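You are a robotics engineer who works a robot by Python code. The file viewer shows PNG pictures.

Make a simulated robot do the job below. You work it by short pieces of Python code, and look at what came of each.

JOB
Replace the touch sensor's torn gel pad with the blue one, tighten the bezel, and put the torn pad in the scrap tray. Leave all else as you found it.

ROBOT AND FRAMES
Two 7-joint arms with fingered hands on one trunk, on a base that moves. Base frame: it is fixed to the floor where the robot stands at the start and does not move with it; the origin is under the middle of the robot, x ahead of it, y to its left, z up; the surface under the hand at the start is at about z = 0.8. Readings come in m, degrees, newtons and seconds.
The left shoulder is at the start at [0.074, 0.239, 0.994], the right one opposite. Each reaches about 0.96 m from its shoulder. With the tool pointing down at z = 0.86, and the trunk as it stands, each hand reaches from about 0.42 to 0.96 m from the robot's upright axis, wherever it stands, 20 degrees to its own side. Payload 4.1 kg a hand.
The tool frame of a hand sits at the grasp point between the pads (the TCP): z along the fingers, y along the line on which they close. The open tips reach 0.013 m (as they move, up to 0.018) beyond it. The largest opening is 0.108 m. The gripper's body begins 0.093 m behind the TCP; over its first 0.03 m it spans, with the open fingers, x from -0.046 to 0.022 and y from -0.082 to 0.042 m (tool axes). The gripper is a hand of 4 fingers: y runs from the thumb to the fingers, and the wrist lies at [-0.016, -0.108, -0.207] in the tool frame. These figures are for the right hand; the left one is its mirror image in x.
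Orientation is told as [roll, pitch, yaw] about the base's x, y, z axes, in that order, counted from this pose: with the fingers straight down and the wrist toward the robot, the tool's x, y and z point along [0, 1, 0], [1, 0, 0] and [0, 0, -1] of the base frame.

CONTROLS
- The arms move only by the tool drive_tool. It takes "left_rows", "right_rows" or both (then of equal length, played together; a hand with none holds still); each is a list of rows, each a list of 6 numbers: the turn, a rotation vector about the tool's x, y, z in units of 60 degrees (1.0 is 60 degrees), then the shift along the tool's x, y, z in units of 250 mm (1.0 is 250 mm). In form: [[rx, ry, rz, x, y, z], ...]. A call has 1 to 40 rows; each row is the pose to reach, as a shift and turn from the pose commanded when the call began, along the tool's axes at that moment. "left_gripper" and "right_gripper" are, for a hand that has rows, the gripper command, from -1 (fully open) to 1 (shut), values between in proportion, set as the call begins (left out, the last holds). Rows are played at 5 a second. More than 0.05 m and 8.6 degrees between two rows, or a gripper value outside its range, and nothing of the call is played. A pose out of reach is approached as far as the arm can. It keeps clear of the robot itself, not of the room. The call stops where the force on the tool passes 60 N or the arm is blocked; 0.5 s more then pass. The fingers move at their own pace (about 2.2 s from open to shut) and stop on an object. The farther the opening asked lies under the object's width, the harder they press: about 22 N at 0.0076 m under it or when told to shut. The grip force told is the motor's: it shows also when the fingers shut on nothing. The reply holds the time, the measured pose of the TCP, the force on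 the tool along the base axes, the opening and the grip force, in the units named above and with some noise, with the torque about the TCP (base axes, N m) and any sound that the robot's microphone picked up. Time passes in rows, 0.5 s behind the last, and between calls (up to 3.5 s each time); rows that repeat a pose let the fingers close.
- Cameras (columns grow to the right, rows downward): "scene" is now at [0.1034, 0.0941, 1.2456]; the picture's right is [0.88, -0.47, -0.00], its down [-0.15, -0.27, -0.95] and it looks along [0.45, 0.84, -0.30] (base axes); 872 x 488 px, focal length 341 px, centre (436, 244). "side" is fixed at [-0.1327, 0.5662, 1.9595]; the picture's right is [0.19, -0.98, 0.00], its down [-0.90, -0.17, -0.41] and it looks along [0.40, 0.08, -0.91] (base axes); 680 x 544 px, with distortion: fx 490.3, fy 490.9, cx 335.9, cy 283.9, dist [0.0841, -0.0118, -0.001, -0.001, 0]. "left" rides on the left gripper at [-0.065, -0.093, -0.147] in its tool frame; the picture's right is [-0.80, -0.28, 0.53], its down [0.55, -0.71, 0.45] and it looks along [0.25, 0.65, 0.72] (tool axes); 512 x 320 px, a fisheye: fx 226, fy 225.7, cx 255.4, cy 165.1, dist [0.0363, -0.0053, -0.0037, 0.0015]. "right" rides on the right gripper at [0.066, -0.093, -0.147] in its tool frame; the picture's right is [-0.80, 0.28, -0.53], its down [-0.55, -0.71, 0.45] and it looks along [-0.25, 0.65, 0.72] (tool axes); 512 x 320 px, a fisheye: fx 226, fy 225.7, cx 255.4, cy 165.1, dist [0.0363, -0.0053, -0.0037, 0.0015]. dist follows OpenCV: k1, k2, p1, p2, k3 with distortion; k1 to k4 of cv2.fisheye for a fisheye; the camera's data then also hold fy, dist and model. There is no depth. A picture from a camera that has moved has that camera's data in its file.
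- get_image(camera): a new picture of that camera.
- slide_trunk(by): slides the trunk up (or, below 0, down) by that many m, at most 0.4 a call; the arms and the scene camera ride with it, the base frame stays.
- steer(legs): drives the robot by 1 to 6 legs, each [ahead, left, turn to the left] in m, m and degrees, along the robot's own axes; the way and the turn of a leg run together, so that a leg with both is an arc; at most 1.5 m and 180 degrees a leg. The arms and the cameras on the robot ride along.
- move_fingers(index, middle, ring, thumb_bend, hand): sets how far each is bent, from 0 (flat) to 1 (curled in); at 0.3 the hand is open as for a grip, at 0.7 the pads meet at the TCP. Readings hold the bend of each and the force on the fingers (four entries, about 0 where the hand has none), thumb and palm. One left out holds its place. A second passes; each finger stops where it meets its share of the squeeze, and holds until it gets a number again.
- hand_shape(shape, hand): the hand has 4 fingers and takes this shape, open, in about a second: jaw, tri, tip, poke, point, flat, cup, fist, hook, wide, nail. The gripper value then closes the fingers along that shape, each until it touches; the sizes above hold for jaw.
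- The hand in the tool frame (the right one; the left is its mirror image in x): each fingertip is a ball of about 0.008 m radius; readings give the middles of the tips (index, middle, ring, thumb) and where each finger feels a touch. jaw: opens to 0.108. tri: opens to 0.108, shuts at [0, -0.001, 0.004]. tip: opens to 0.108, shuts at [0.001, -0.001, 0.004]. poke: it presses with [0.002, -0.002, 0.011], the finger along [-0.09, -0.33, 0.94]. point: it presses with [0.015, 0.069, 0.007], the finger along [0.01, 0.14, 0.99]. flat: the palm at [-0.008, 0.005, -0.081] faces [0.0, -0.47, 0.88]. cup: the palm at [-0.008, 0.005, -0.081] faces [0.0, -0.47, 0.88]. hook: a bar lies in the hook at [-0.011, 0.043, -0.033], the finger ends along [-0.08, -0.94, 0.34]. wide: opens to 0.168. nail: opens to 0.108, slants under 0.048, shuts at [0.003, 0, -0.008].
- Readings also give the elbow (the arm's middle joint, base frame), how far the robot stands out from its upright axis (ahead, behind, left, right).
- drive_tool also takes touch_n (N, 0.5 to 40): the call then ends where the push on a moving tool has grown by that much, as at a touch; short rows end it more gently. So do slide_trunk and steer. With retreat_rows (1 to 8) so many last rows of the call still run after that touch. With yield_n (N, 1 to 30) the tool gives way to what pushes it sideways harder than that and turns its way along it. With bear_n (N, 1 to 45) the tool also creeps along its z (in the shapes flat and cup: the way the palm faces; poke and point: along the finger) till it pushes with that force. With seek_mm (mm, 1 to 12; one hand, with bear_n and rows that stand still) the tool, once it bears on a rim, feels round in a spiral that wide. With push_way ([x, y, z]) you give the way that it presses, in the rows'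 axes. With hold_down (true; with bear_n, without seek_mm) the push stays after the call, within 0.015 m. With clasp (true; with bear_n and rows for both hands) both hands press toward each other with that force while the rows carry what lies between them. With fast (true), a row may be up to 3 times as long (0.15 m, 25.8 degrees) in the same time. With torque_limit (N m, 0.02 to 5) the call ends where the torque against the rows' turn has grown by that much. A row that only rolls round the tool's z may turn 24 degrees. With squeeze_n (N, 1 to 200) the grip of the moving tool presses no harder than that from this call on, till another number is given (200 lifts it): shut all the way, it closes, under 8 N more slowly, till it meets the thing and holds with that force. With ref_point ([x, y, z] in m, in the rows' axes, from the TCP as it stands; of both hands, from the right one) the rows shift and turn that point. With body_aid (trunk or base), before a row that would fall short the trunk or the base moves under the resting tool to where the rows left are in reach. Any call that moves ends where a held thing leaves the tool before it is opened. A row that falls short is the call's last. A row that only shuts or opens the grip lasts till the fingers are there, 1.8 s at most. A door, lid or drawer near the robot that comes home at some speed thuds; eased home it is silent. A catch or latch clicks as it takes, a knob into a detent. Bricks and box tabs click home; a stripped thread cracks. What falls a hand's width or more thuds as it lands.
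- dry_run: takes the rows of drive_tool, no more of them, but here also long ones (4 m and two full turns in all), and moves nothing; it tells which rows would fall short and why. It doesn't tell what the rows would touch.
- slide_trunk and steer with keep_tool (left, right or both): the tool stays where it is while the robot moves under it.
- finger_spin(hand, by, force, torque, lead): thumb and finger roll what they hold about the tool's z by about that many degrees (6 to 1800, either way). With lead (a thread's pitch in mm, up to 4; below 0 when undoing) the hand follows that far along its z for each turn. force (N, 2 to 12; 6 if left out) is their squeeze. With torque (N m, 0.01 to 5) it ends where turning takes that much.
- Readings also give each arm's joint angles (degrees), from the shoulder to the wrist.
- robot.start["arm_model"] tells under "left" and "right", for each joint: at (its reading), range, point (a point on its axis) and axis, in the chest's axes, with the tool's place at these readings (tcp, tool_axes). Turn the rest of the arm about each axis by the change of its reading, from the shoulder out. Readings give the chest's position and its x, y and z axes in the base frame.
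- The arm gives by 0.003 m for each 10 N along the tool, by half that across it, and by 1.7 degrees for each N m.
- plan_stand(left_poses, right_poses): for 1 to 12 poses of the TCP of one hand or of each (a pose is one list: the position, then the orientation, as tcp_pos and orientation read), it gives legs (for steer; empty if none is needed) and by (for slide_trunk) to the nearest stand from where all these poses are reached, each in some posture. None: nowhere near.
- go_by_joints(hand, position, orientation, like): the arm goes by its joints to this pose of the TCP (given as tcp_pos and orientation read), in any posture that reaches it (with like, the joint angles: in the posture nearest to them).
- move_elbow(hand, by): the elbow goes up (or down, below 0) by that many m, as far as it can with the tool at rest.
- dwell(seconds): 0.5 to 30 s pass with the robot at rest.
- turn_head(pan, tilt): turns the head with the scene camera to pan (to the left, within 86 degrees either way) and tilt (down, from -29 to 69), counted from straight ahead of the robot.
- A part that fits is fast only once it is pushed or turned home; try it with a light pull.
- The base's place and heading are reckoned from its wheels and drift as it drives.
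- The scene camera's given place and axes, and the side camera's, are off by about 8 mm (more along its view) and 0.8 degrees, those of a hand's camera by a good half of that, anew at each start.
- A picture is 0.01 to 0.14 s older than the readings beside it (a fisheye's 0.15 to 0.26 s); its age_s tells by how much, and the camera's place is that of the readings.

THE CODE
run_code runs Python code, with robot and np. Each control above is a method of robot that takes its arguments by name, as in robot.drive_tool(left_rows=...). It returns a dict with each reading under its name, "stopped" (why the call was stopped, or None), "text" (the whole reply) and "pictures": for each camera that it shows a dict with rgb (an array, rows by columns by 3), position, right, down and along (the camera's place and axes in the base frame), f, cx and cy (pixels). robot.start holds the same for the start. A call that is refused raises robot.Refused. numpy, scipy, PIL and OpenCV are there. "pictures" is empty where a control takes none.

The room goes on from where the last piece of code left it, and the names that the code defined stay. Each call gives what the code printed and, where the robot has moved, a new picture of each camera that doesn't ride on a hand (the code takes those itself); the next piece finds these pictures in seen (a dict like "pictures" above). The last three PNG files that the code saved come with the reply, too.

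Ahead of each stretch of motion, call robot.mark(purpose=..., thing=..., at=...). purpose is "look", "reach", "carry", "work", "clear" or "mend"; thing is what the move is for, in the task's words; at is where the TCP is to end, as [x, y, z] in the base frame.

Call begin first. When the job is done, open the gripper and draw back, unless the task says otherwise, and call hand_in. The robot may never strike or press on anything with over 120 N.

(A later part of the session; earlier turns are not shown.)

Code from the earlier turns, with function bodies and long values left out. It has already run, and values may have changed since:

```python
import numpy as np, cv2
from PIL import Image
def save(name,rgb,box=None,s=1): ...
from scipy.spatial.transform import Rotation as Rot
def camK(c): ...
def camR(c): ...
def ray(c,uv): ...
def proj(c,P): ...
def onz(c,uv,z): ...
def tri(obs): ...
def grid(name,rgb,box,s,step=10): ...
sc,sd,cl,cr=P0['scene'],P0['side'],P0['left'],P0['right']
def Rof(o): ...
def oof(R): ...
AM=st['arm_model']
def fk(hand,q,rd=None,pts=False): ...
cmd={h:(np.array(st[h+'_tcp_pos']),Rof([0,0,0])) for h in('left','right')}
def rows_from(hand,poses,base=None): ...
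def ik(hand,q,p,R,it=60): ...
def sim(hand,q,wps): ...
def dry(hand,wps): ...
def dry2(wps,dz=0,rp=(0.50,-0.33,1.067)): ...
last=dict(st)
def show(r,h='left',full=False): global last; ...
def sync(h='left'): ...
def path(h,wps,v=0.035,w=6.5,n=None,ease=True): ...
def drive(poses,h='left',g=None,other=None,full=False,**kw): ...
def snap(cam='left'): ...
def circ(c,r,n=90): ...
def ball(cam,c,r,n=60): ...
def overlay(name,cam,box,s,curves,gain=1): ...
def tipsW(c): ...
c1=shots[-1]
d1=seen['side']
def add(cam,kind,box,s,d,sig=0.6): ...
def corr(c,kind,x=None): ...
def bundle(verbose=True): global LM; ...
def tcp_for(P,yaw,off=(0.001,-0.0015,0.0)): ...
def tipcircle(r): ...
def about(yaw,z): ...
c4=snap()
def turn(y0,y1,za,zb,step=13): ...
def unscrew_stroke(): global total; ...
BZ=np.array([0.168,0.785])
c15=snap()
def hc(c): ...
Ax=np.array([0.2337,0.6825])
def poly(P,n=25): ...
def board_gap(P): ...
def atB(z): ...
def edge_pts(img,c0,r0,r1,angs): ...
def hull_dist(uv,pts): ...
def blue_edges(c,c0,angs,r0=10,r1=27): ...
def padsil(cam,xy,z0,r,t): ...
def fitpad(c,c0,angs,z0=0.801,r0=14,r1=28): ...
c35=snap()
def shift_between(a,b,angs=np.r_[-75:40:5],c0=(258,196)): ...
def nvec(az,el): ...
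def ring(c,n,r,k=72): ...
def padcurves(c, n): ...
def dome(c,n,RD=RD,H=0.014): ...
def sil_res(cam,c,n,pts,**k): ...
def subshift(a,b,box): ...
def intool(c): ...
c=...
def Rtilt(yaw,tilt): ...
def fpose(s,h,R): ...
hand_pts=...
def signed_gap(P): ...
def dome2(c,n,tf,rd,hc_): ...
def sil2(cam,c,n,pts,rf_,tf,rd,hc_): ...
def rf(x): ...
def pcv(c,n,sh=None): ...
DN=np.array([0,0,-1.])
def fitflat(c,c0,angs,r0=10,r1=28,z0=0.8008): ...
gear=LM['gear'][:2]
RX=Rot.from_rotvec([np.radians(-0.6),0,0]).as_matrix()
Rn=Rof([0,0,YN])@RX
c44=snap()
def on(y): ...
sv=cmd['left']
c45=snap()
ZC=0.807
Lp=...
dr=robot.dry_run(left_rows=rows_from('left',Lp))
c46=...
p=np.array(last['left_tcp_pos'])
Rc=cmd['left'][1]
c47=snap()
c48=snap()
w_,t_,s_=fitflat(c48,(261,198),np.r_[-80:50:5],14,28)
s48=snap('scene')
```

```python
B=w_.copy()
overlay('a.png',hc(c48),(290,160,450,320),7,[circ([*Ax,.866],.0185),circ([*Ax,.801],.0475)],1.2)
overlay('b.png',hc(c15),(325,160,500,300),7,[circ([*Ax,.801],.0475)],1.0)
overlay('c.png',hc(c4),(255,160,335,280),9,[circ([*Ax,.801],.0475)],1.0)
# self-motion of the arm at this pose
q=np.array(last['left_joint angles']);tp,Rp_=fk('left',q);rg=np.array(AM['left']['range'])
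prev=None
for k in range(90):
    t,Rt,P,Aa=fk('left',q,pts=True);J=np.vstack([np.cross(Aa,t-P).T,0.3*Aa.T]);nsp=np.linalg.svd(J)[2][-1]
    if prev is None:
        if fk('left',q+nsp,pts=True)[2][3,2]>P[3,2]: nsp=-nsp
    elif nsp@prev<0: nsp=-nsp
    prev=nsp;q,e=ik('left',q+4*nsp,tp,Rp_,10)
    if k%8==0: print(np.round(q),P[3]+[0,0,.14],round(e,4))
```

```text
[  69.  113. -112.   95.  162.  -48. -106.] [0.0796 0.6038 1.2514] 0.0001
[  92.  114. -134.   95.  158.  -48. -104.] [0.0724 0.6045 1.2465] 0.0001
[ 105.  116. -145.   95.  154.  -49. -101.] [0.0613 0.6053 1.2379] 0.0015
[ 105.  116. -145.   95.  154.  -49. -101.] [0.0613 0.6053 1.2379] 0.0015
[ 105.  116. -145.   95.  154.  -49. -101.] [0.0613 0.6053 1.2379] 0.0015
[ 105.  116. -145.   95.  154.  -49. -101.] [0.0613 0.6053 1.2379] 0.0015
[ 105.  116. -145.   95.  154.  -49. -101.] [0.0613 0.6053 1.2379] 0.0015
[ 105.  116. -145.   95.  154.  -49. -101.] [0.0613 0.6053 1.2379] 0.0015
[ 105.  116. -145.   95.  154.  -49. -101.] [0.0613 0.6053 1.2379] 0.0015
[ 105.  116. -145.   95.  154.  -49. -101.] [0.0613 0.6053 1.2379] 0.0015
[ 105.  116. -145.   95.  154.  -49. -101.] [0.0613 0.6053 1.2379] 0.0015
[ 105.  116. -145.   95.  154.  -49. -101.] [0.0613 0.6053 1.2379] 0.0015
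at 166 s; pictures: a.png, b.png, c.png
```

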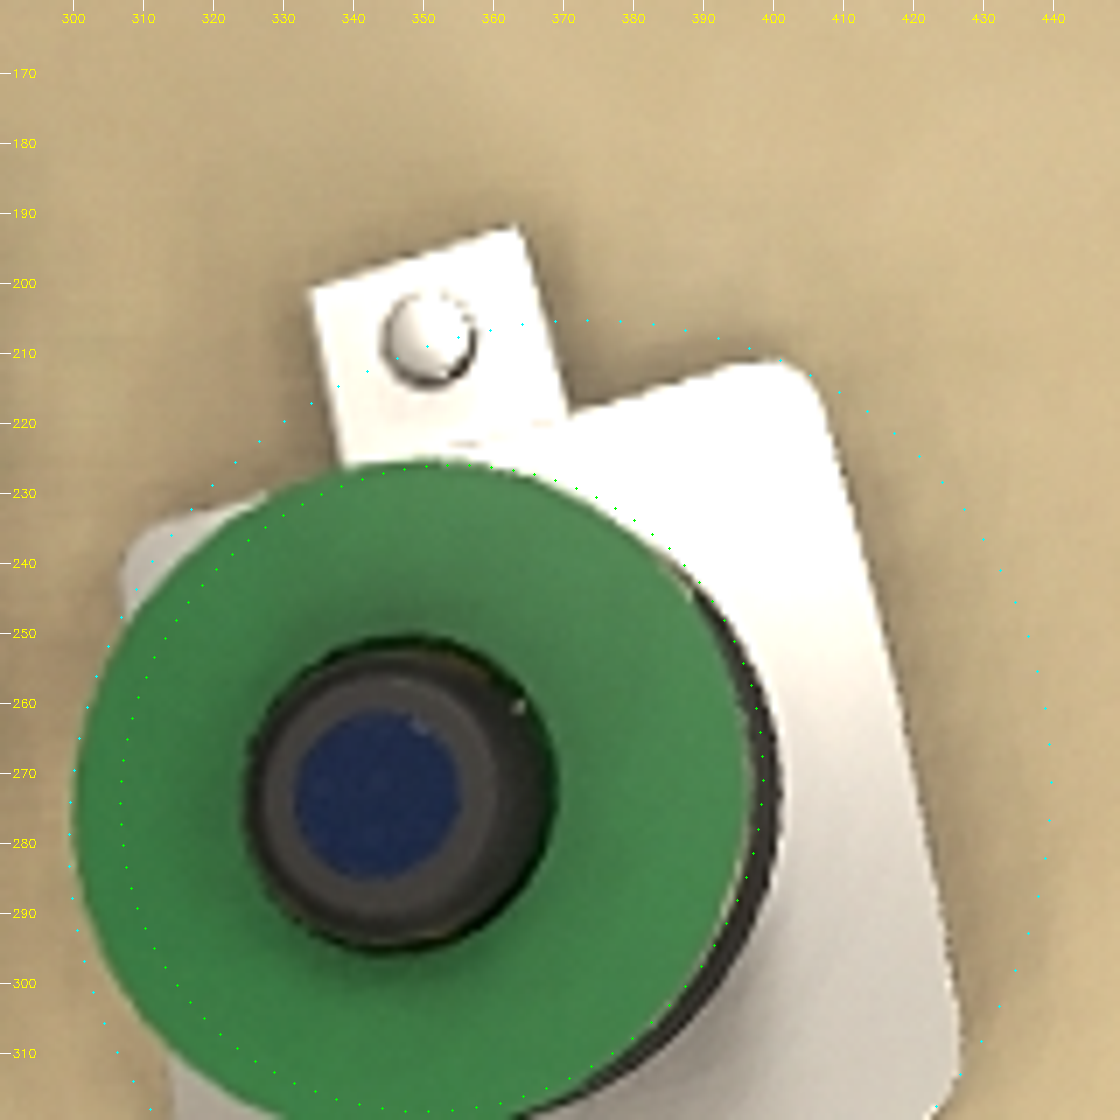

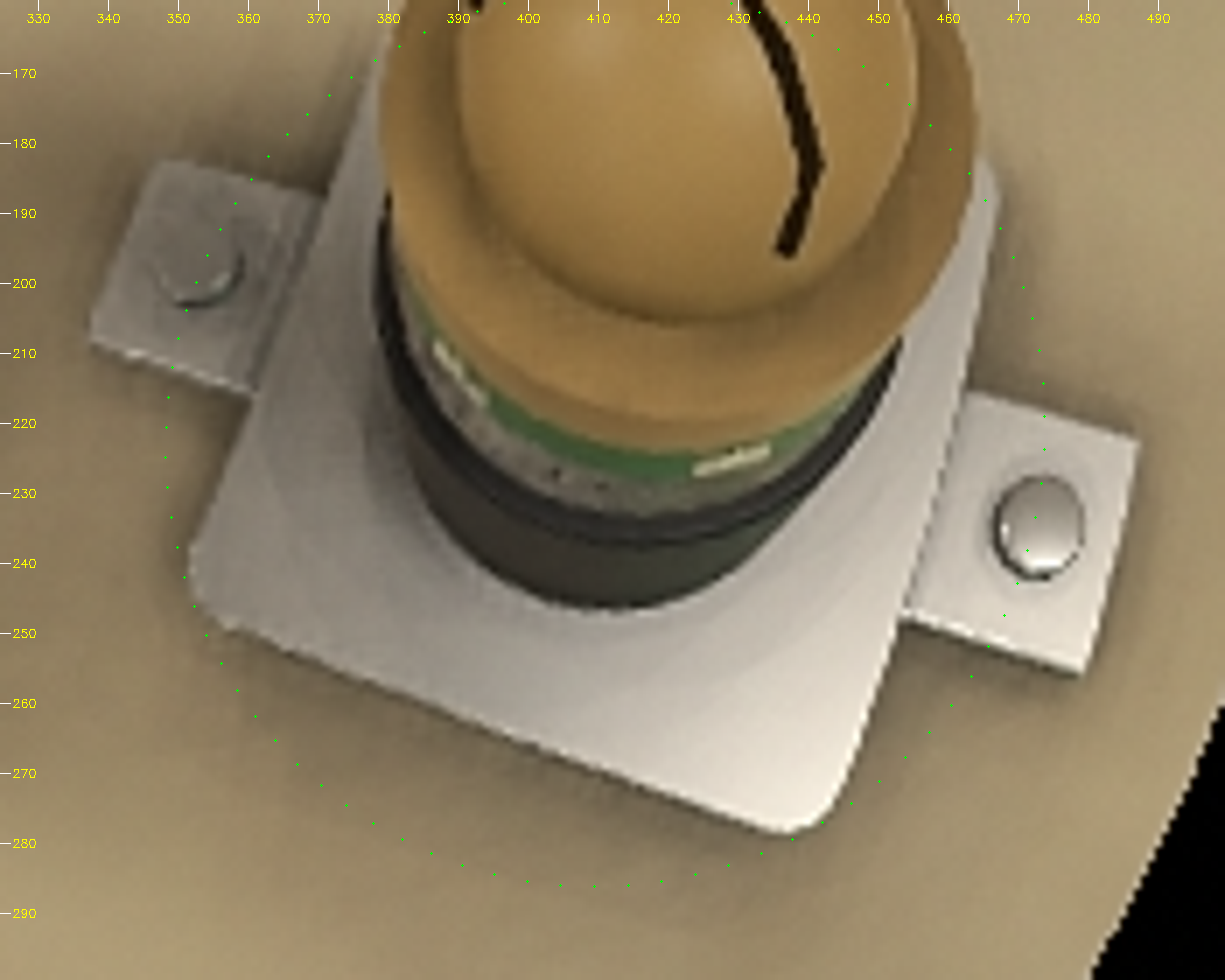

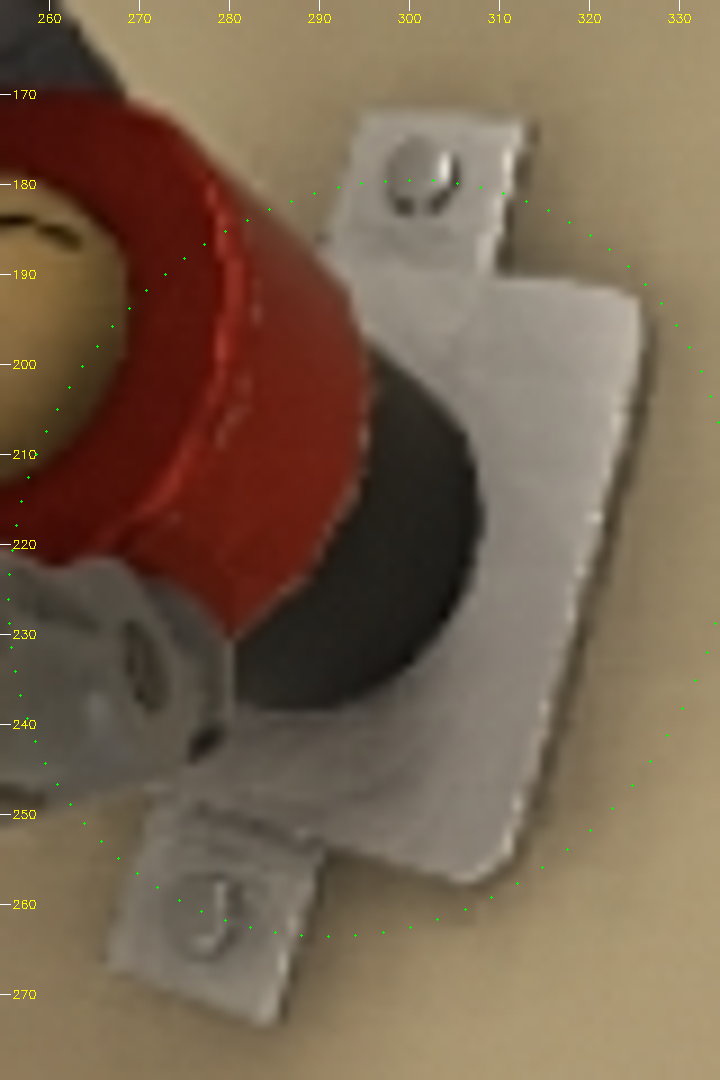

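```python
h48=hc(c48)
G=np.array([0.2952,0.5343,0.821])
overlay('a.png',h48,(270,65,350,140),14,[circ(G,.010),circ(G-[0,0,.012],.010),circ(G-[0,0,.012],.035),circ(G-[0,0,.020],.035)],1.5)
cmd['left']=(np.array(last['left_tcp_pos']),Rof(last['left_orientation']))
for yw in (-35,-25,-10):
    seq=[([*B,.806],yw),([*B,.801],yw),([*B,.83],yw),([G[0],G[1],.83],yw),([G[0],G[1],.821],yw),([G[0],G[1],.86],yw),([G[0],G[1],.83],yw),([G[0],G[1],.90],yw),([*Ax,.91],10),([*Ax,.874],10),([*Ax,.92],30),([*BZ,.90],70),([*BZ,.82],70),([*BZ,.92],90),([*Ax,.92],120),([*Ax,.875],120),([*Ax,.875],30),([*Ax,.875],-60),([*Ax,.875],30),([*Ax,.875],120)]
    print(yw,end=' ');dry('left',seq)
```

```text
-35 left hand would fall short: row 14, 15, 16, 17, 20 (row 14: joint 2, 5 at its end (1 is at the shoulder); short by 0.022 m and 5.0 degrees; another posture of the arm reaches the last pose; with body_aid the robot looks for a place from which the rows are in reach)
-25 left hand would fall short: row 14, 15, 16, 17, 20 (row 14: joint 2, 5 at its end (1 is at the shoulder); short by 0.022 m and 5.0 degrees; another posture of the arm reaches the last pose; with body_aid the robot looks for a place from which the rows are in reach)
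-10 left hand would fall short: row 14, 15, 16, 17, 20 (row 14: joint 2, 5 at its end (1 is at the shoulder); short by 0.023 m and 5.0 degrees; another posture of the arm reaches the last pose; with body_aid the robot looks for a place from which the rows are in reach)
at 166 s; pictures: scene, side, a.png
```

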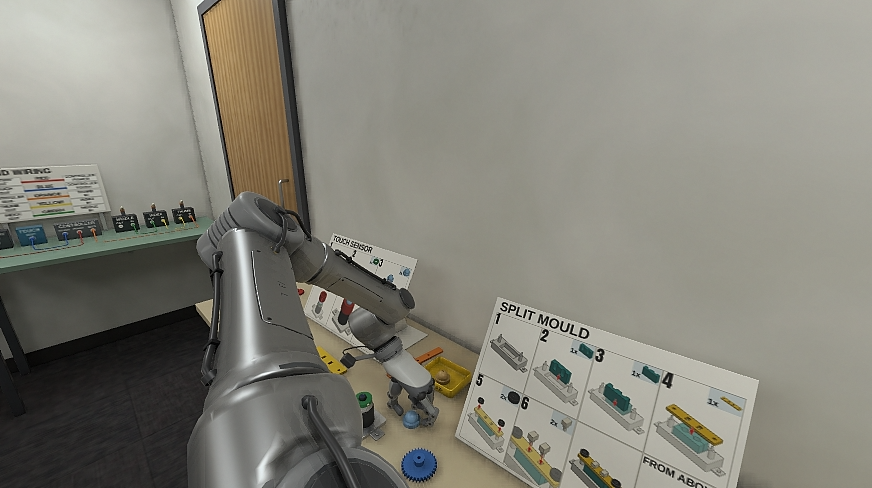

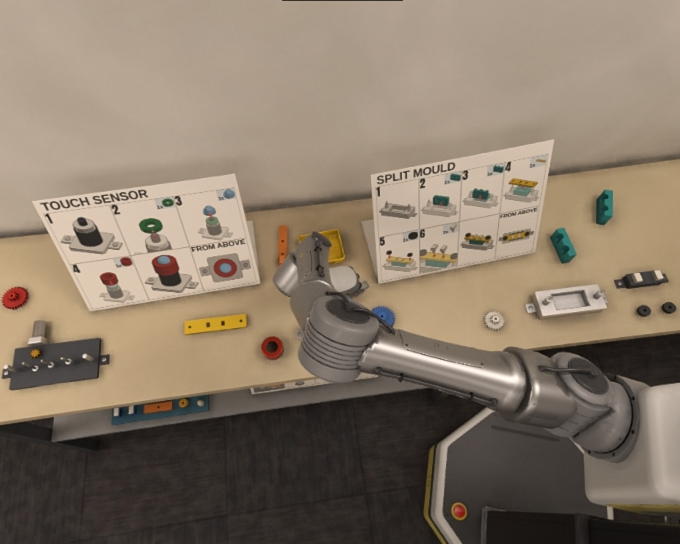

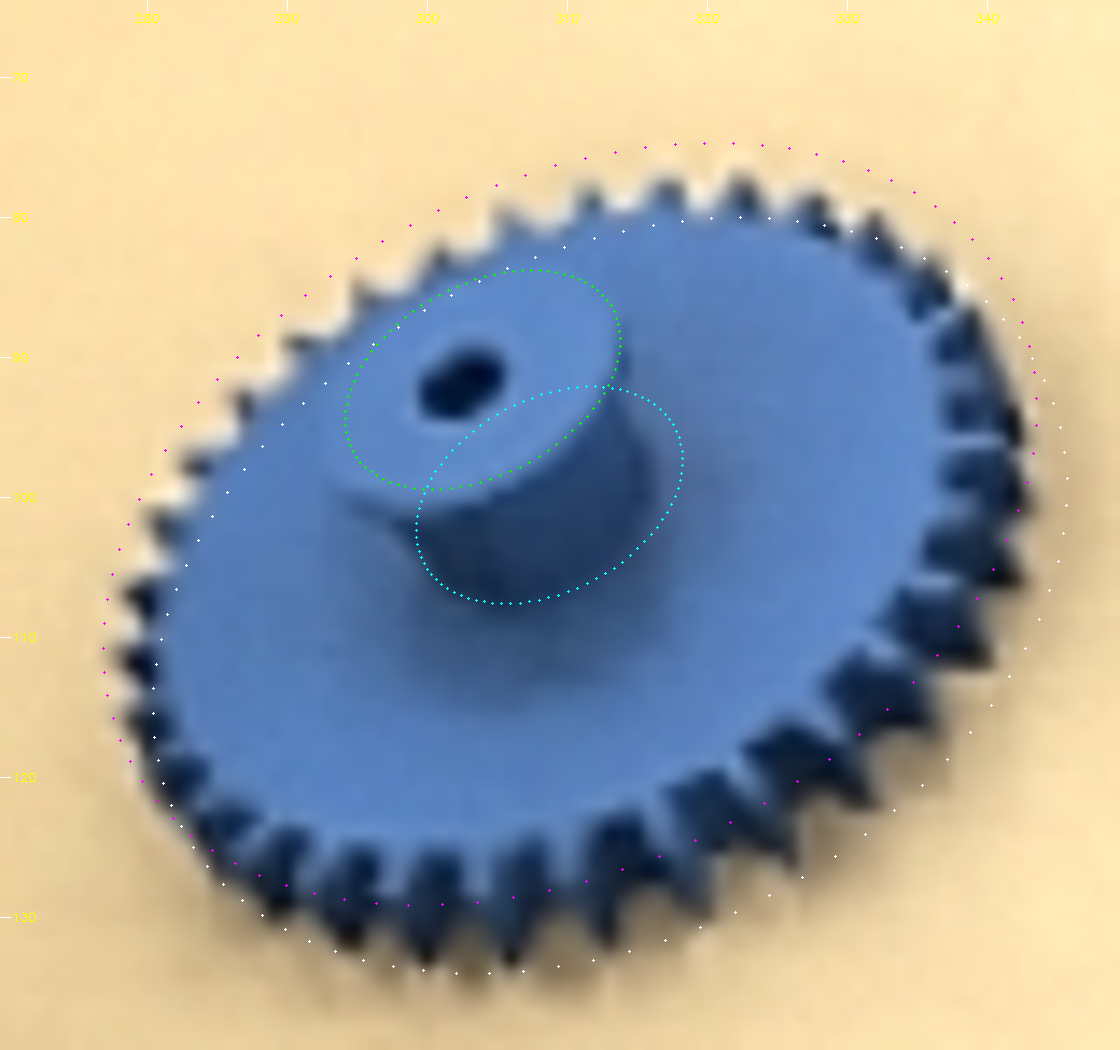

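```python
print(tri([(h48,(302.4,91.8)),(hc(c1),(306.3,134.3)),(corr(d1,'side'),(381.5,315.7))]), onz(h48,(302.4,91.8),0.821))
YN=-25
robot.mark(purpose='mend',thing='blue gel pad',at=[*B,0.801])
RX=Rot.from_rotvec([np.radians(-1.0),0,0]).as_matrix()
OFFN=np.array([0.0005,-0.0008,0])
def nailpose(P,y): return (tcp_for(P,y,OFFN),Rof([0,0,y])@RX)
r=drive([nailpose([*B,z],y) for y,z in((-53,.8076),(-48,.8076),(-42,.8074),(-36,.807),(-30,.8065),(-26.5,.806),(-25,.805))])
c49=snap()
w_,t_,s_=fitflat(c49,(260,197),np.r_[-80:50:5],14,28);print(w_,t_,s_,cmd['left'][0])
Rn=Rof([0,0,YN])@RX
pN=cmd['left'][0][:2]+(Rof([0,0,YN])@(t_-OFFN))[:2]
r=drive([(np.array([*pN,z]),Rn) for z in (0.8035,0.802,0.8008,0.7996,0.7985)],touch_n=2)
c50=snap()
w_,t_,s_=fitflat(c50,(258,196),np.r_[-80:50:5],14,28);print(w_,t_,s_,cmd['left'][0])
overlay('a.png',hc(c50),(215,80,385,255),7,pcv(np.r_[w_,.8008],DN)[:2]+[circ(G,.011)],1.3)
```

```text
(array([0.296 , 0.5347, 0.8207]), [0.0007, 0.0006, 0.0011]) [0.2967 0.5344 0.821 ]
t 168.2 stopped: None
   tcp_pos [0.3269, 0.6372, 0.8032]
   orientation [0.3, -1.1, -25.1]
   wrist_force [-0.2, 0.1, -0.4]
   wrist_torque [0.0, 0.01, 0.02]
   gripper_width 0.0485
   gripper_force 0.0
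   finger forces [0.0, 0.1, 0.0, 0.1, 0.0, 0.0]
   fingertips [[-0.0005, 0.0325, -0.008], [0.0087, -0.004, -0.05], [0.0268, -0.0082, -0.0602], [0.0017, -0.0316, -0.0089]]
   elbow [0.0376, 0.597, 1.2736]
   joint angles [71.8, 119.0, -117.1, 105.3, 161.8, -24.6, -84.5]
  * left joints allow a turn about the tool's z of [160.0, -20.0]
[0.3258 0.639 ] [ 0.0012 -0.0018  0.0024] 0.10738442492542041 [0.3271 0.6371 0.805 ]
t 169.3 stopped: stopped in row 3 (left hand): the force on the tool changed by as much as was asked; the commanded pose now lies on the row's line, as far along as the tool got
   tcp_pos [0.3256, 0.6374, 0.8012]
   orientation [0.3, -1.1, -25.1]
   wrist_force [0.0, 0.3, 0.4]
   wrist_torque [-0.03, 0.03, 0.03]
   gripper_width 0.0489
   gripper_force 0.1
   finger forces [0.1, 0.0, 0.0, 0.1, 0.4, 0.0]
   fingertips [[-0.0005, 0.0325, -0.008], [0.0087, -0.004, -0.05], [0.0268, -0.0082, -0.0602], [0.0017, -0.0316, -0.0089]]
   elbow [0.0376, 0.597, 1.2736]
   joint angles [72.1, 118.9, -117.5, 105.0, 162.3, -24.7, -85.2]
  * left_touch [None, None, None, [-0.0025, -0.0293, 0.0018]]
  * left joints allow a turn about the tool's z of [160.0, -20.0]
  * stopped in row 3 (left hand) the force on the tool changed by as much as was asked; the commanded pose now lies on the row's line, as far along as the tool got
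[0.3254 0.6379] [ 0.0003 -0.0004  0.0004] 0.17340071891750578 [0.3256 0.6374 0.8012]
at 169 s; pictures: scene, side, a.png
```

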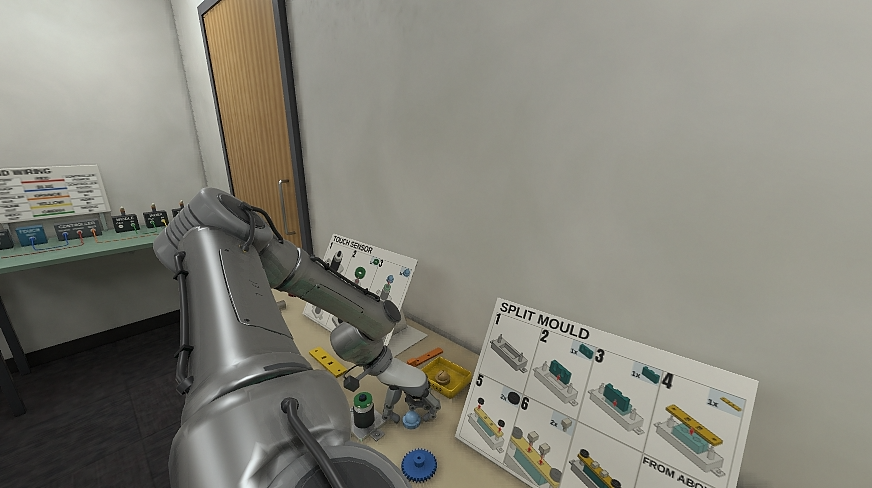

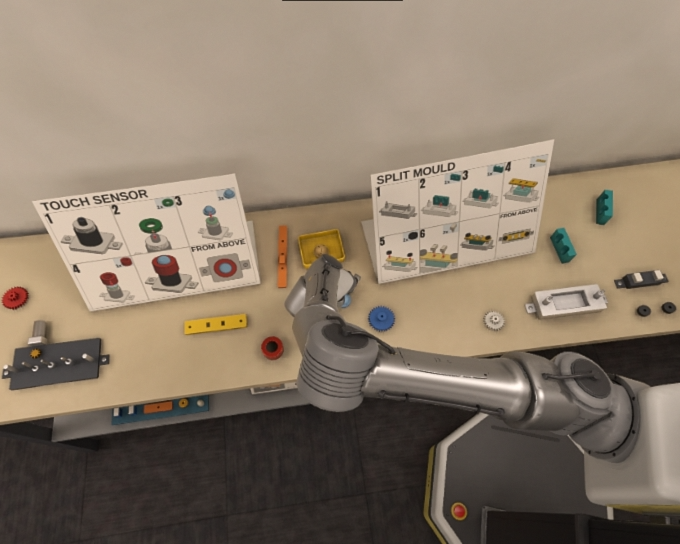

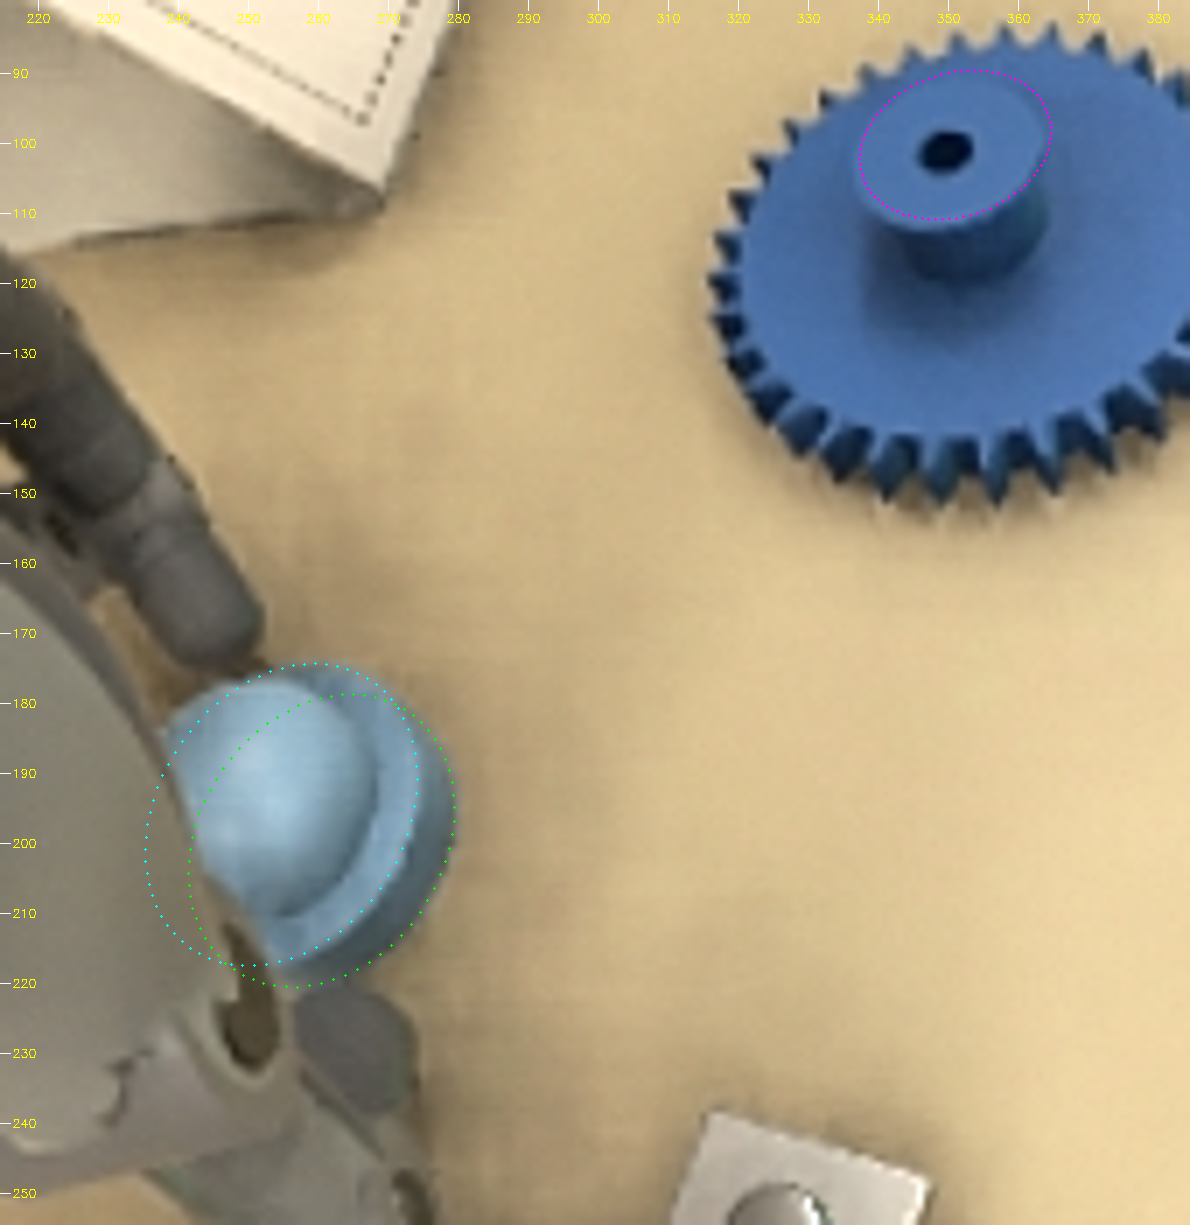

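```python
G=np.array([0.2962,0.5347,0.8207])
def ik2(q,p,R,it=30):
    q=np.array(q,float);lo,hi=rg[:,0]+2,rg[:,1]-2
    for _ in range(it):
        t,Rt,P,A_=fk('left',q,last,pts=True);e=np.r_[p-t,0.3*Rot.from_matrix(R@Rt.T).as_rotvec()]
        if np.linalg.norm(e)<1e-4: break
        J=np.vstack([np.cross(A_,t-P).T,0.3*A_.T]);free=np.ones(7,bool)
        for _ in range(3):
            Jf=J*free;dq=np.degrees(Jf.T@np.linalg.solve(Jf@Jf.T+1e-6*np.eye(6),e))
            bad=((q>=hi)&(dq>0))|((q<=lo)&(dq<0))
            if not bad.any(): break
            free&=~bad
        dq*=min(1,5/np.abs(dq).max());q=np.clip(q+dq,lo,hi)
    return q,np.linalg.norm(e)
q0=np.array(last['left_joint angles'])
hop=[(np.array([*B,.83]),-25)]+[(np.r_[B+(G[:2]-B)*k,.83],-25) for k in (.25,.5,.75,1)]+[(G+[0,0,.04],-25),(np.array([.265,.61,.91]),-10),(np.array([*Ax,.9]),10)]
for nm,qq in(('now',q0),('low',[-30,58,45,108,95,-75,-40])):
    q=qq;print(nm)
    for p_,y in hop:
        q,e=ik2(q,p_,Rof([0,0,y]),80);print(p_,y,np.round(q),round(e,4),fk('left',q,last,pts=True)[2][3])
```

```text
now
[0.3266 0.6379 0.83  ] -25 [  67.  121. -109.  108.  154.  -26.  -75.] 0.0 [0.0242 0.591  1.2817]
[0.319  0.6121 0.83  ] -25 [  64.  123. -107.  114.  150.  -22.  -71.] 0.0 [0.015  0.5865 1.2891]
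[0.3114 0.5863 0.83  ] -25 [  60.  125. -104.  120.  147.  -18.  -67.] 0.0 [0.0094 0.582  1.2974]
[0.3038 0.5605 0.83  ] -25 [  55.  126. -100.  126.  143.  -13.  -62.] 0.0 [0.0079 0.5775 1.307 ]
[0.2962 0.5347 0.83  ] -25 [ 48. 126. -95. 132. 139.  -7. -58.] 0.0 [0.0122 0.573  1.3185]
[0.2962 0.5347 0.8607] -25 [ 47. 130. -91. 133. 139. -11. -55.] 0.0 [-0.0051  0.5598  1.3351]
[0.265 0.61  0.91 ] -10 [ 52. 139. -93. 127. 146. -18. -53.] 0.0001 [-0.0555  0.5291  1.3539]
[0.2337 0.6825 0.9   ] 10 [ 48. 139. -97. 120. 150. -11. -45.] 0.0 [-0.0476  0.5287  1.3598]
low
[0.3266 0.6379 0.83  ] -25 [-33.  57.  41. 113.  89. -74. -34.] 0.0 [-0.0757  0.5607  0.986 ]
[0.319  0.6121 0.83  ] -25 [-35.  55.  41. 119.  87. -73. -30.] 0.0 [-0.0899  0.5525  0.9821]
[0.3114 0.5863 0.83  ] -25 [-37.  54.  41. 124.  85. -72. -27.] 0.0 [-0.1029  0.5442  0.9785]
[0.3038 0.5605 0.83  ] -25 [-38.  52.  41. 129.  83. -72. -24.] 0.0 [-0.1148  0.5358  0.9749]
[0.2962 0.5347 0.83  ] -25 [-40.  50.  40. 134.  81. -71. -21.] 0.0 [-0.1257  0.5272  0.9714]
[0.2962 0.5347 0.8607] -25 [-41.  52.  44. 135.  84. -73. -19.] 0.0 [-0.1237  0.5363  0.9853]
[0.265 0.61  0.91 ] -10 [-45.  52.  57. 130.  87. -76. -12.] 0.0 [-0.1451  0.5337  1.0069]
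[0.2337 0.6825 0.9   ] 10 [-46.  49.  59. 124.  76. -74.  -2.] 0.0 [-0.1597  0.5191  0.9986]
at 169 s; pictures: none, as the robot has not moved
```

```python
import inspect
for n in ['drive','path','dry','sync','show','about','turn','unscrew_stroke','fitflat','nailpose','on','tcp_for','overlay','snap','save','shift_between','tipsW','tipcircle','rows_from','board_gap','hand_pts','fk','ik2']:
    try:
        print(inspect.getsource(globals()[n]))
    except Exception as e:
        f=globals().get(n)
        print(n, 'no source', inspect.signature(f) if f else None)
c=snap('left'); sc=snap('scene'); sd=snap('side')
from PIL import Image
Image.fromarray(c['rgb']).resize((1024,640),Image.LANCZOS).save('l.png')
Image.fromarray(sc['rgb']).save('sc.png')
Image.fromarray(sd['rgb']).save('sd.png')
print(last['text'] if isinstance(last,dict) and 'text' in last else last)
```

```text
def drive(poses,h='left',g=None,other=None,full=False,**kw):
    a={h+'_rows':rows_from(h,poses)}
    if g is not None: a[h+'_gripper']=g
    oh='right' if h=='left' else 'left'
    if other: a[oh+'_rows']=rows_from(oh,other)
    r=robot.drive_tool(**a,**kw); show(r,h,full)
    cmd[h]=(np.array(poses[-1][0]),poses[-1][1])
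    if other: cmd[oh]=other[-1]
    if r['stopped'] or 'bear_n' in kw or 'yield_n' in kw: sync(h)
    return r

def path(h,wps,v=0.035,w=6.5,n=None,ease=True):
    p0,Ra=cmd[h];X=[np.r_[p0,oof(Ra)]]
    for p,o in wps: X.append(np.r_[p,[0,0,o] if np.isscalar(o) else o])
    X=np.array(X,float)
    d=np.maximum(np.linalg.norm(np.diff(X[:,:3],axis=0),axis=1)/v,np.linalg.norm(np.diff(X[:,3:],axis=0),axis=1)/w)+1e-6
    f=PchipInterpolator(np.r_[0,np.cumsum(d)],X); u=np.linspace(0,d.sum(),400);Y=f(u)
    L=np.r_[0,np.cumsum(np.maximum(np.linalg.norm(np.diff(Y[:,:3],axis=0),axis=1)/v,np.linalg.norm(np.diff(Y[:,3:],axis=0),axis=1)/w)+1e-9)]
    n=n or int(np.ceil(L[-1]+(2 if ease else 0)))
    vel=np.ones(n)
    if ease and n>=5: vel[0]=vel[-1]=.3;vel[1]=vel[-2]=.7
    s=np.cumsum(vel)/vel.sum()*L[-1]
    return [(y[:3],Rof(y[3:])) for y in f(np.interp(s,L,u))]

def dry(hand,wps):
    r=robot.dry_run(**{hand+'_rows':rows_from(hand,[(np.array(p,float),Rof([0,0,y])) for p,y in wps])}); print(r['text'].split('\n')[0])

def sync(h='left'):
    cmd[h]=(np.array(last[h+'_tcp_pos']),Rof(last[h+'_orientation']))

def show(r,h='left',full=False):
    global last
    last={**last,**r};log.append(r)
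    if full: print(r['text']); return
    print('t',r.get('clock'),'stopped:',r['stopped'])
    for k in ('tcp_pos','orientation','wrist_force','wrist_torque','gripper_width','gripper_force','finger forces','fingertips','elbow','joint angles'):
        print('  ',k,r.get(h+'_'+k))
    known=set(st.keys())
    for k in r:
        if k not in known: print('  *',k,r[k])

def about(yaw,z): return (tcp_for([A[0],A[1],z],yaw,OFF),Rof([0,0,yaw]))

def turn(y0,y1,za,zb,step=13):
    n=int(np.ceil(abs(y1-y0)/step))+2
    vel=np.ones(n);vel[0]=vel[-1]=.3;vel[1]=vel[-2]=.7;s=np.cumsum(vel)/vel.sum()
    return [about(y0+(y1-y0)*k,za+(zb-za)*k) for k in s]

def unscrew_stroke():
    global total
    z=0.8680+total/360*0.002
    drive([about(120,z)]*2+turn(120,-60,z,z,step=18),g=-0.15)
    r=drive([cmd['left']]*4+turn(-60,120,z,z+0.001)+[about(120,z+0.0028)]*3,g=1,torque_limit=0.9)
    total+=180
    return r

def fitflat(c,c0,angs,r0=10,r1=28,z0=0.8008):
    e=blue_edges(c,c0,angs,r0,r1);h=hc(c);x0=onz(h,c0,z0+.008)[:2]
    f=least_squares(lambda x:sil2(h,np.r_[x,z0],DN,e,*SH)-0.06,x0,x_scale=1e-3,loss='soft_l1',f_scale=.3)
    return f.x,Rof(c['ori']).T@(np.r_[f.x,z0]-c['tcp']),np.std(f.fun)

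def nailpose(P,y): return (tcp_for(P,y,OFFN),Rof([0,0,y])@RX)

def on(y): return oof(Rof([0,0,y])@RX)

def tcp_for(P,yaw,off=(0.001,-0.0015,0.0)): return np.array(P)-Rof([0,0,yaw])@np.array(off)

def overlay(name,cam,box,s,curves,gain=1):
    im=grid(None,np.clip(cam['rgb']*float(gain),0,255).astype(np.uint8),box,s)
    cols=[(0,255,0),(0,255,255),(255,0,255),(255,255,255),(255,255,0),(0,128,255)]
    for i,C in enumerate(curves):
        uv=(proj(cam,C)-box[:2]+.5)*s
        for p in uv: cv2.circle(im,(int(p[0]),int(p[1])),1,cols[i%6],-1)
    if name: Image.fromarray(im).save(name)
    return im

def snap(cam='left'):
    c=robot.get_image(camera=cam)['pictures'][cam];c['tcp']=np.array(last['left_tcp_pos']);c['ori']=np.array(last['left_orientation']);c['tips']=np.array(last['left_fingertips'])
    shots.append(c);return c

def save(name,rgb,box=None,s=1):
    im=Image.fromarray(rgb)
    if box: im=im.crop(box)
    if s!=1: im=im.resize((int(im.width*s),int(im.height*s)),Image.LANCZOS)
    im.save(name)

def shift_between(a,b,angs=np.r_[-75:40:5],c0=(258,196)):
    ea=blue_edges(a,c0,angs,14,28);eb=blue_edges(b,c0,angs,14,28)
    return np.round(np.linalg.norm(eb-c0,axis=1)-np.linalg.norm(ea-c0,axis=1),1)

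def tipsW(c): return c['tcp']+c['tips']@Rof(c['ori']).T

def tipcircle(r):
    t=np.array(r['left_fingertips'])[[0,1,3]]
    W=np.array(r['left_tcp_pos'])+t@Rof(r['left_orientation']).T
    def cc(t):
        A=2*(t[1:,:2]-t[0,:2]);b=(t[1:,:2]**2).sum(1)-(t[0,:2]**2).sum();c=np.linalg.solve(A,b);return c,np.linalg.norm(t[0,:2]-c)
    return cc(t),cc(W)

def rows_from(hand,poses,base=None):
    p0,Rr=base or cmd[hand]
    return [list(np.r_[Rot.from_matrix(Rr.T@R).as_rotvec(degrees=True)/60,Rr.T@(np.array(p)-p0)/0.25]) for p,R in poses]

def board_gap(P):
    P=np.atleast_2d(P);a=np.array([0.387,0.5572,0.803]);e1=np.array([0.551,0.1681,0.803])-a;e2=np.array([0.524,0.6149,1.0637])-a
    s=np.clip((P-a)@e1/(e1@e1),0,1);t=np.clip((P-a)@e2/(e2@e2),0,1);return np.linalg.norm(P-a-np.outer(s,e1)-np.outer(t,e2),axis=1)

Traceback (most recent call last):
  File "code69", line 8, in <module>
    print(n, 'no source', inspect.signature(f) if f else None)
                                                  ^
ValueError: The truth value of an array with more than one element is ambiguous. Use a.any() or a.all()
at 169 s; pictures: none, as the robot has not moved
```

```python
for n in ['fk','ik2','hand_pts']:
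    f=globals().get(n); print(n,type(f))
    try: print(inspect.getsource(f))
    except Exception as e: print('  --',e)
c=snap('left'); sc=snap('scene'); sd=snap('side')
from PIL import Image
Image.fromarray(c['rgb']).resize((1024,640),Image.LANCZOS).save('l.png')
Image.fromarray(sc['rgb']).save('sc.png')
Image.fromarray(sd['rgb']).save('sd.png')
print({k:v for k,v in last.items() if k not in('pictures','text')})
```

```text
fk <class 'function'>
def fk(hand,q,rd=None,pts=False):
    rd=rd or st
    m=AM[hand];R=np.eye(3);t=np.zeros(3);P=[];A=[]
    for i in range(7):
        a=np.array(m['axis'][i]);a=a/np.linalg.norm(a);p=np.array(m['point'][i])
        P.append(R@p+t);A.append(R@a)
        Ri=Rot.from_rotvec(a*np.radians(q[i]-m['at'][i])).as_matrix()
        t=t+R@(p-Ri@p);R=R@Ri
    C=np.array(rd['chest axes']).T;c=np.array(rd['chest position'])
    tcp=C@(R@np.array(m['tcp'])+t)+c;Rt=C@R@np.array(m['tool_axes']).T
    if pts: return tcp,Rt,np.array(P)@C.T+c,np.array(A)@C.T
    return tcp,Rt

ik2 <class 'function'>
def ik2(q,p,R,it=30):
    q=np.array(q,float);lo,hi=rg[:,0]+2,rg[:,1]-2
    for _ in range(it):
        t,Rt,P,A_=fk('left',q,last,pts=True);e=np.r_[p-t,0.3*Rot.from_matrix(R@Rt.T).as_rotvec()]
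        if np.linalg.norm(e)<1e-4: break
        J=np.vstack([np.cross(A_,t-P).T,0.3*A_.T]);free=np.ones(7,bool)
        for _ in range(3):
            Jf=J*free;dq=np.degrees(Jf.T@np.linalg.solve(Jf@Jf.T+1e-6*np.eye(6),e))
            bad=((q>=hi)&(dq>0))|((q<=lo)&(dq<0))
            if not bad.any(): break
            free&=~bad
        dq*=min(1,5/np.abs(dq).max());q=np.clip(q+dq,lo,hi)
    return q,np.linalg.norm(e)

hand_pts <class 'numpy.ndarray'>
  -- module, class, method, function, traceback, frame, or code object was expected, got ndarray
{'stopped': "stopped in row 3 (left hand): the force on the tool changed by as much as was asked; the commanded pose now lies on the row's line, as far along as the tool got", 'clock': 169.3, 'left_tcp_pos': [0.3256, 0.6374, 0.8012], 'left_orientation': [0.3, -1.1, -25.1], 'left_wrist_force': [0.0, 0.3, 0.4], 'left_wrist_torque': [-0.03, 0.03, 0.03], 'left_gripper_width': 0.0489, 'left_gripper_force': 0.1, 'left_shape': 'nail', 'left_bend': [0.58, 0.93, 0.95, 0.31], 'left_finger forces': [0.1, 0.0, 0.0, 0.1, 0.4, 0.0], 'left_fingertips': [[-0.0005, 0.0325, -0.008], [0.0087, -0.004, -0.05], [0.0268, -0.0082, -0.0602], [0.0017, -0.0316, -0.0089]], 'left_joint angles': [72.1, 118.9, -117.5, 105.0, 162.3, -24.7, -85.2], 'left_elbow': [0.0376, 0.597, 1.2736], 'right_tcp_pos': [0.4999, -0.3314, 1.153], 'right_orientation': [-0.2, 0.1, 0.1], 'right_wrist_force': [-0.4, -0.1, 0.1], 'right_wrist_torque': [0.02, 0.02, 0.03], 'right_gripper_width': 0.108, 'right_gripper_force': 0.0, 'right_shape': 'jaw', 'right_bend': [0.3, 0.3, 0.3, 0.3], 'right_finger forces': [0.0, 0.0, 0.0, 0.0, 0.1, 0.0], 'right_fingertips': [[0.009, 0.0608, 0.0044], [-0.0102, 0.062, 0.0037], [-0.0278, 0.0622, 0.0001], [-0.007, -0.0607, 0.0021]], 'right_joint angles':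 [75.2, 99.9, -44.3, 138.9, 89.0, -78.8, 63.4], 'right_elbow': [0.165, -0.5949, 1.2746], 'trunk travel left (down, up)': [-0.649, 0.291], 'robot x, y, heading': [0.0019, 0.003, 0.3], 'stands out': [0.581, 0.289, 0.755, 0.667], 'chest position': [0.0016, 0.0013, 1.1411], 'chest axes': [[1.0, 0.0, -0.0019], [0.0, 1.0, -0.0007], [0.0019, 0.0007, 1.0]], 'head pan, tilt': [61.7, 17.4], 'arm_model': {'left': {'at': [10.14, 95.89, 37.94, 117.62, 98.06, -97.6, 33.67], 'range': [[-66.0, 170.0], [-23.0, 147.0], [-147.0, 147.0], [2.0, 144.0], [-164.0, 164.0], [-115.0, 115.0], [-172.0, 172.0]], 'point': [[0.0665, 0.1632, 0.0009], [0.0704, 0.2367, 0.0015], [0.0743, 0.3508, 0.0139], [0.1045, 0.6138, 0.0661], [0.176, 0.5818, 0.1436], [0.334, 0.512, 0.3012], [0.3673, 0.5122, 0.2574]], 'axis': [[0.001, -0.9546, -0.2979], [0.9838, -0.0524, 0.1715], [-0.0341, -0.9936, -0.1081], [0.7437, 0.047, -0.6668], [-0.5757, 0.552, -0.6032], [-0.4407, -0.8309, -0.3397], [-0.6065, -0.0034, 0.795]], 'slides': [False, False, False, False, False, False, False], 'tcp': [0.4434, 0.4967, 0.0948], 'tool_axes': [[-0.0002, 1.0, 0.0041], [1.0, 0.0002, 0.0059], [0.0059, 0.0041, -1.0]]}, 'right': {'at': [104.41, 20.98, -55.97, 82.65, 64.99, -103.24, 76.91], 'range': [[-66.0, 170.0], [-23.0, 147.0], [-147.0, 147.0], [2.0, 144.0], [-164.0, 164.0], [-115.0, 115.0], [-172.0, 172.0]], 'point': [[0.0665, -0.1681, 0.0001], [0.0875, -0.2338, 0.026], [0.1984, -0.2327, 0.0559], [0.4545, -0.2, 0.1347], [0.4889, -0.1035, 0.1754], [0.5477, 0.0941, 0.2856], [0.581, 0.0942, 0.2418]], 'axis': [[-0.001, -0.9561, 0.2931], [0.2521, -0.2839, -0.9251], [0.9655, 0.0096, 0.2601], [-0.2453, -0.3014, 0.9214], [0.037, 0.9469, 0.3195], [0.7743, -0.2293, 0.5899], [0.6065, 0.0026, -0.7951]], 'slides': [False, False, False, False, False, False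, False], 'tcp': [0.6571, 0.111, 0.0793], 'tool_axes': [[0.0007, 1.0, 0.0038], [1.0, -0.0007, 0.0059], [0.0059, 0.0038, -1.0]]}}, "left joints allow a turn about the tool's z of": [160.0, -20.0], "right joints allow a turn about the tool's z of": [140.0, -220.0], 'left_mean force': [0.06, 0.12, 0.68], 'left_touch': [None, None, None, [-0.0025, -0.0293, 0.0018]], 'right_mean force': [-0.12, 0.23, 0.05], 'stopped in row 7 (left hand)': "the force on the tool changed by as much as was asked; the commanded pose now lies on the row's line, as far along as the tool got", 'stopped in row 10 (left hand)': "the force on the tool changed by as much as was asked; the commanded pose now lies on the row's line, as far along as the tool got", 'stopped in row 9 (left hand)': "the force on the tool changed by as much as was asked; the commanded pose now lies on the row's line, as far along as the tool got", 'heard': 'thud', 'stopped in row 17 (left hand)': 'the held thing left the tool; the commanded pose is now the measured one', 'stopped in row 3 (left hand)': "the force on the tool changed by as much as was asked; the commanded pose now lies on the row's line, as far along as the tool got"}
at 169 s; pictures: l.png, sc.png, sd.png
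```

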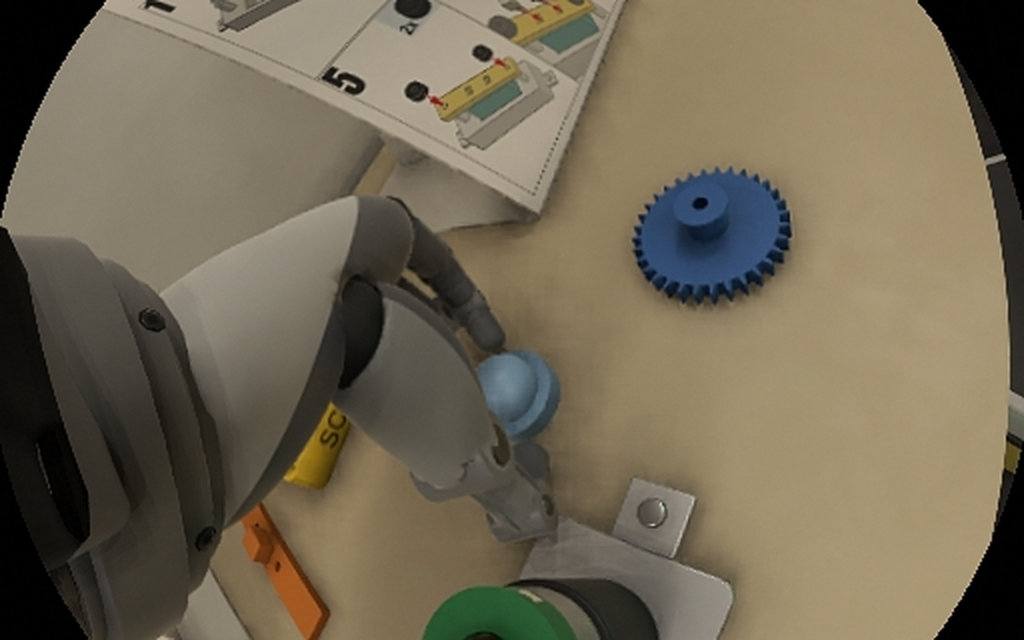

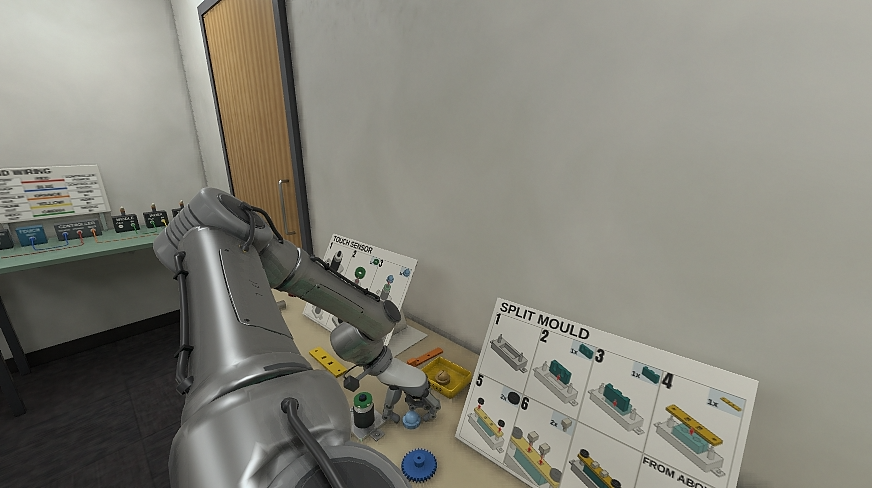

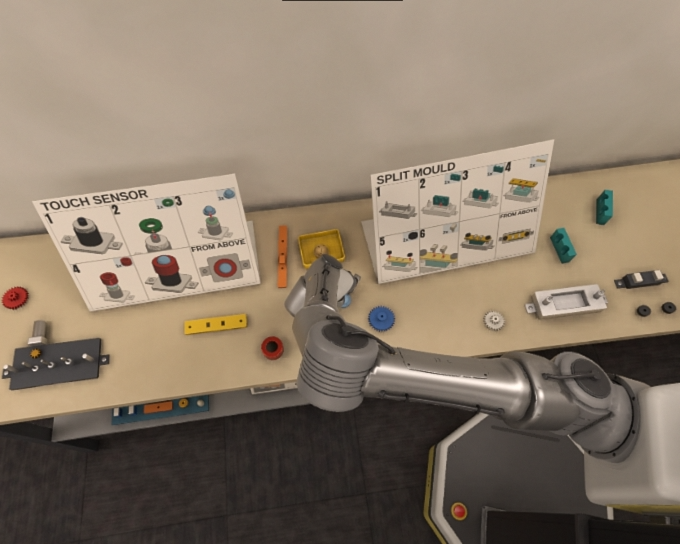

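```python
print(cmd['left'][0],oof(cmd['left'][1]),OFFN,G,B)
def simq(q0,poses):
    q=np.array(q0,float);out=[]
    for p,R in poses:
        q2,e=ik2(q,p,R); out.append(np.r_[q2,np.abs(q2-q).max(),e*1000]); q=q2
    return np.round(np.array(out),1)
np.set_printoptions(suppress=True,linewidth=160)
q0=last['left_joint angles']
print(fk('left',q0,last)[0])
p0=cmd['left'][0]
for yaw in (-25,-10,10,25):
    pg=nailpose([G[0],G[1],0.829],yaw)[0]
    ps=path('left',[(p0+[-0.003,-0.008,0.022],on(-25)),((p0+pg)/2*[1,1,0]+[0,0,0.833],on((yaw-25)/2)),(pg,on(yaw))],v=0.03)
    print(yaw);print(simq(q0,ps))
save('scz.png',sc['rgb'],(320,340,500,488),5)
```

```text
[0.3256 0.6374 0.8012] [  0.3  -1.1 -25.1] [ 0.0005 -0.0008  0.    ] [0.2962 0.5347 0.8207] [0.3266 0.6379]
[0.3228 0.6369 0.8041]
-25
[[  71.3  119.2 -115.9  105.5  160.8  -24.9  -83.     2.2    0. ]
 [  68.7  121.6 -111.5  109.   156.1  -24.8  -77.6    5.4    0. ]
 [  65.   123.9 -107.5  115.2  151.9  -21.6  -72.7    6.2    0.1]
 [  61.   125.3 -104.3  120.9  148.7  -17.6  -68.9    5.7    0. ]
 [  56.5  126.1 -101.2  126.3  145.8  -13.1  -65.5    5.4    0. ]
 [  52.5  126.2  -98.6  129.8  143.9   -9.6  -63.2    3.9    0. ]
 [  50.6  126.2  -97.4  131.3  143.1   -7.9  -62.4    1.9    0. ]]
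-10
[[  71.3  119.2 -115.9  105.5  160.8  -25.   -83.1    2.1    0. ]
 [  68.7  121.6 -111.5  109.   156.1  -24.8  -77.6    5.5    0. ]
 [  62.2  124.2 -105.6  116.9  150.7  -17.9  -68.5    9.2    0. ]
 [  52.   125.6  -98.   124.6  146.    -9.   -59.2   10.2    0. ]
 [  37.2  126.2  -86.8  131.   144.7    0.4  -53.1   14.8    0. ]
 [  27.   126.5  -78.5  134.4  148.2    6.3  -53.1   10.2    0. ]
 [  23.6  126.5  -75.6  135.6  150.4    8.5  -54.     3.4    0. ]]
10
[[  71.1  119.3 -115.8  105.7  160.5  -24.9  -82.8    2.4    0. ]
 [  68.2  121.9 -111.   109.6  155.7  -24.4  -77.     5.9    0. ]
 [  61.3  124.1 -105.2  116.7  150.8  -16.6  -66.9   10.     0. ]
 [  51.   125.   -97.4  122.4  146.9   -8.2  -57.2   10.2    0. ]
 [  34.2  125.5  -84.2  127.4  146.9    1.3  -50.1   16.8    0.1]
 [  19.1  126.5  -71.2  131.2  155.1    9.5  -50.5   15.1    0. ]
 [   8.   127.6  -61.4  135.1  162.    17.5  -50.    11.1    0. ]
 [  -4.9  129.   -50.7  138.3  162.    25.1  -43.8   12.9    0. ]
 [ -11.   130.   -45.7  139.7  162.    28.5  -40.9    6.1    0.1]]
25
[[  71.   119.4 -115.6  105.9  160.4  -24.8  -82.7    2.5    0. ]
 [  67.8  122.1 -110.6  110.2  155.3  -23.9  -76.3    6.4    0.1]
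 [  60.8  124.  -104.9  116.7  150.8  -16.   -66.3   10.     0. ]
 [  50.5  124.8  -97.1  121.8  147.2   -7.8  -56.6   10.3    0. ]
 [  34.1  125.2  -84.   126.   147.4    1.1  -49.3   16.4    0. ]
 [  19.1  126.1  -71.2  128.9  155.2    8.5  -49.1   15.     0. ]
 [   7.6  127.4  -61.1  131.9  162.    15.8  -48.    11.5    0. ]
 [ -10.1  130.1  -46.8  135.8  162.    25.6  -38.4   17.6    0. ]
 [ -28.3  135.4  -33.   139.3  162.    36.1  -26.8   18.2    0. ]
 [ -40.3  141.3  -25.2  141.5  162.    44.1  -17.    12.     0. ]
 [ -44.9  144.2  -22.6  142.   162.    47.   -12.5    4.6    2. ]]
at 169 s; pictures: scz.png
```

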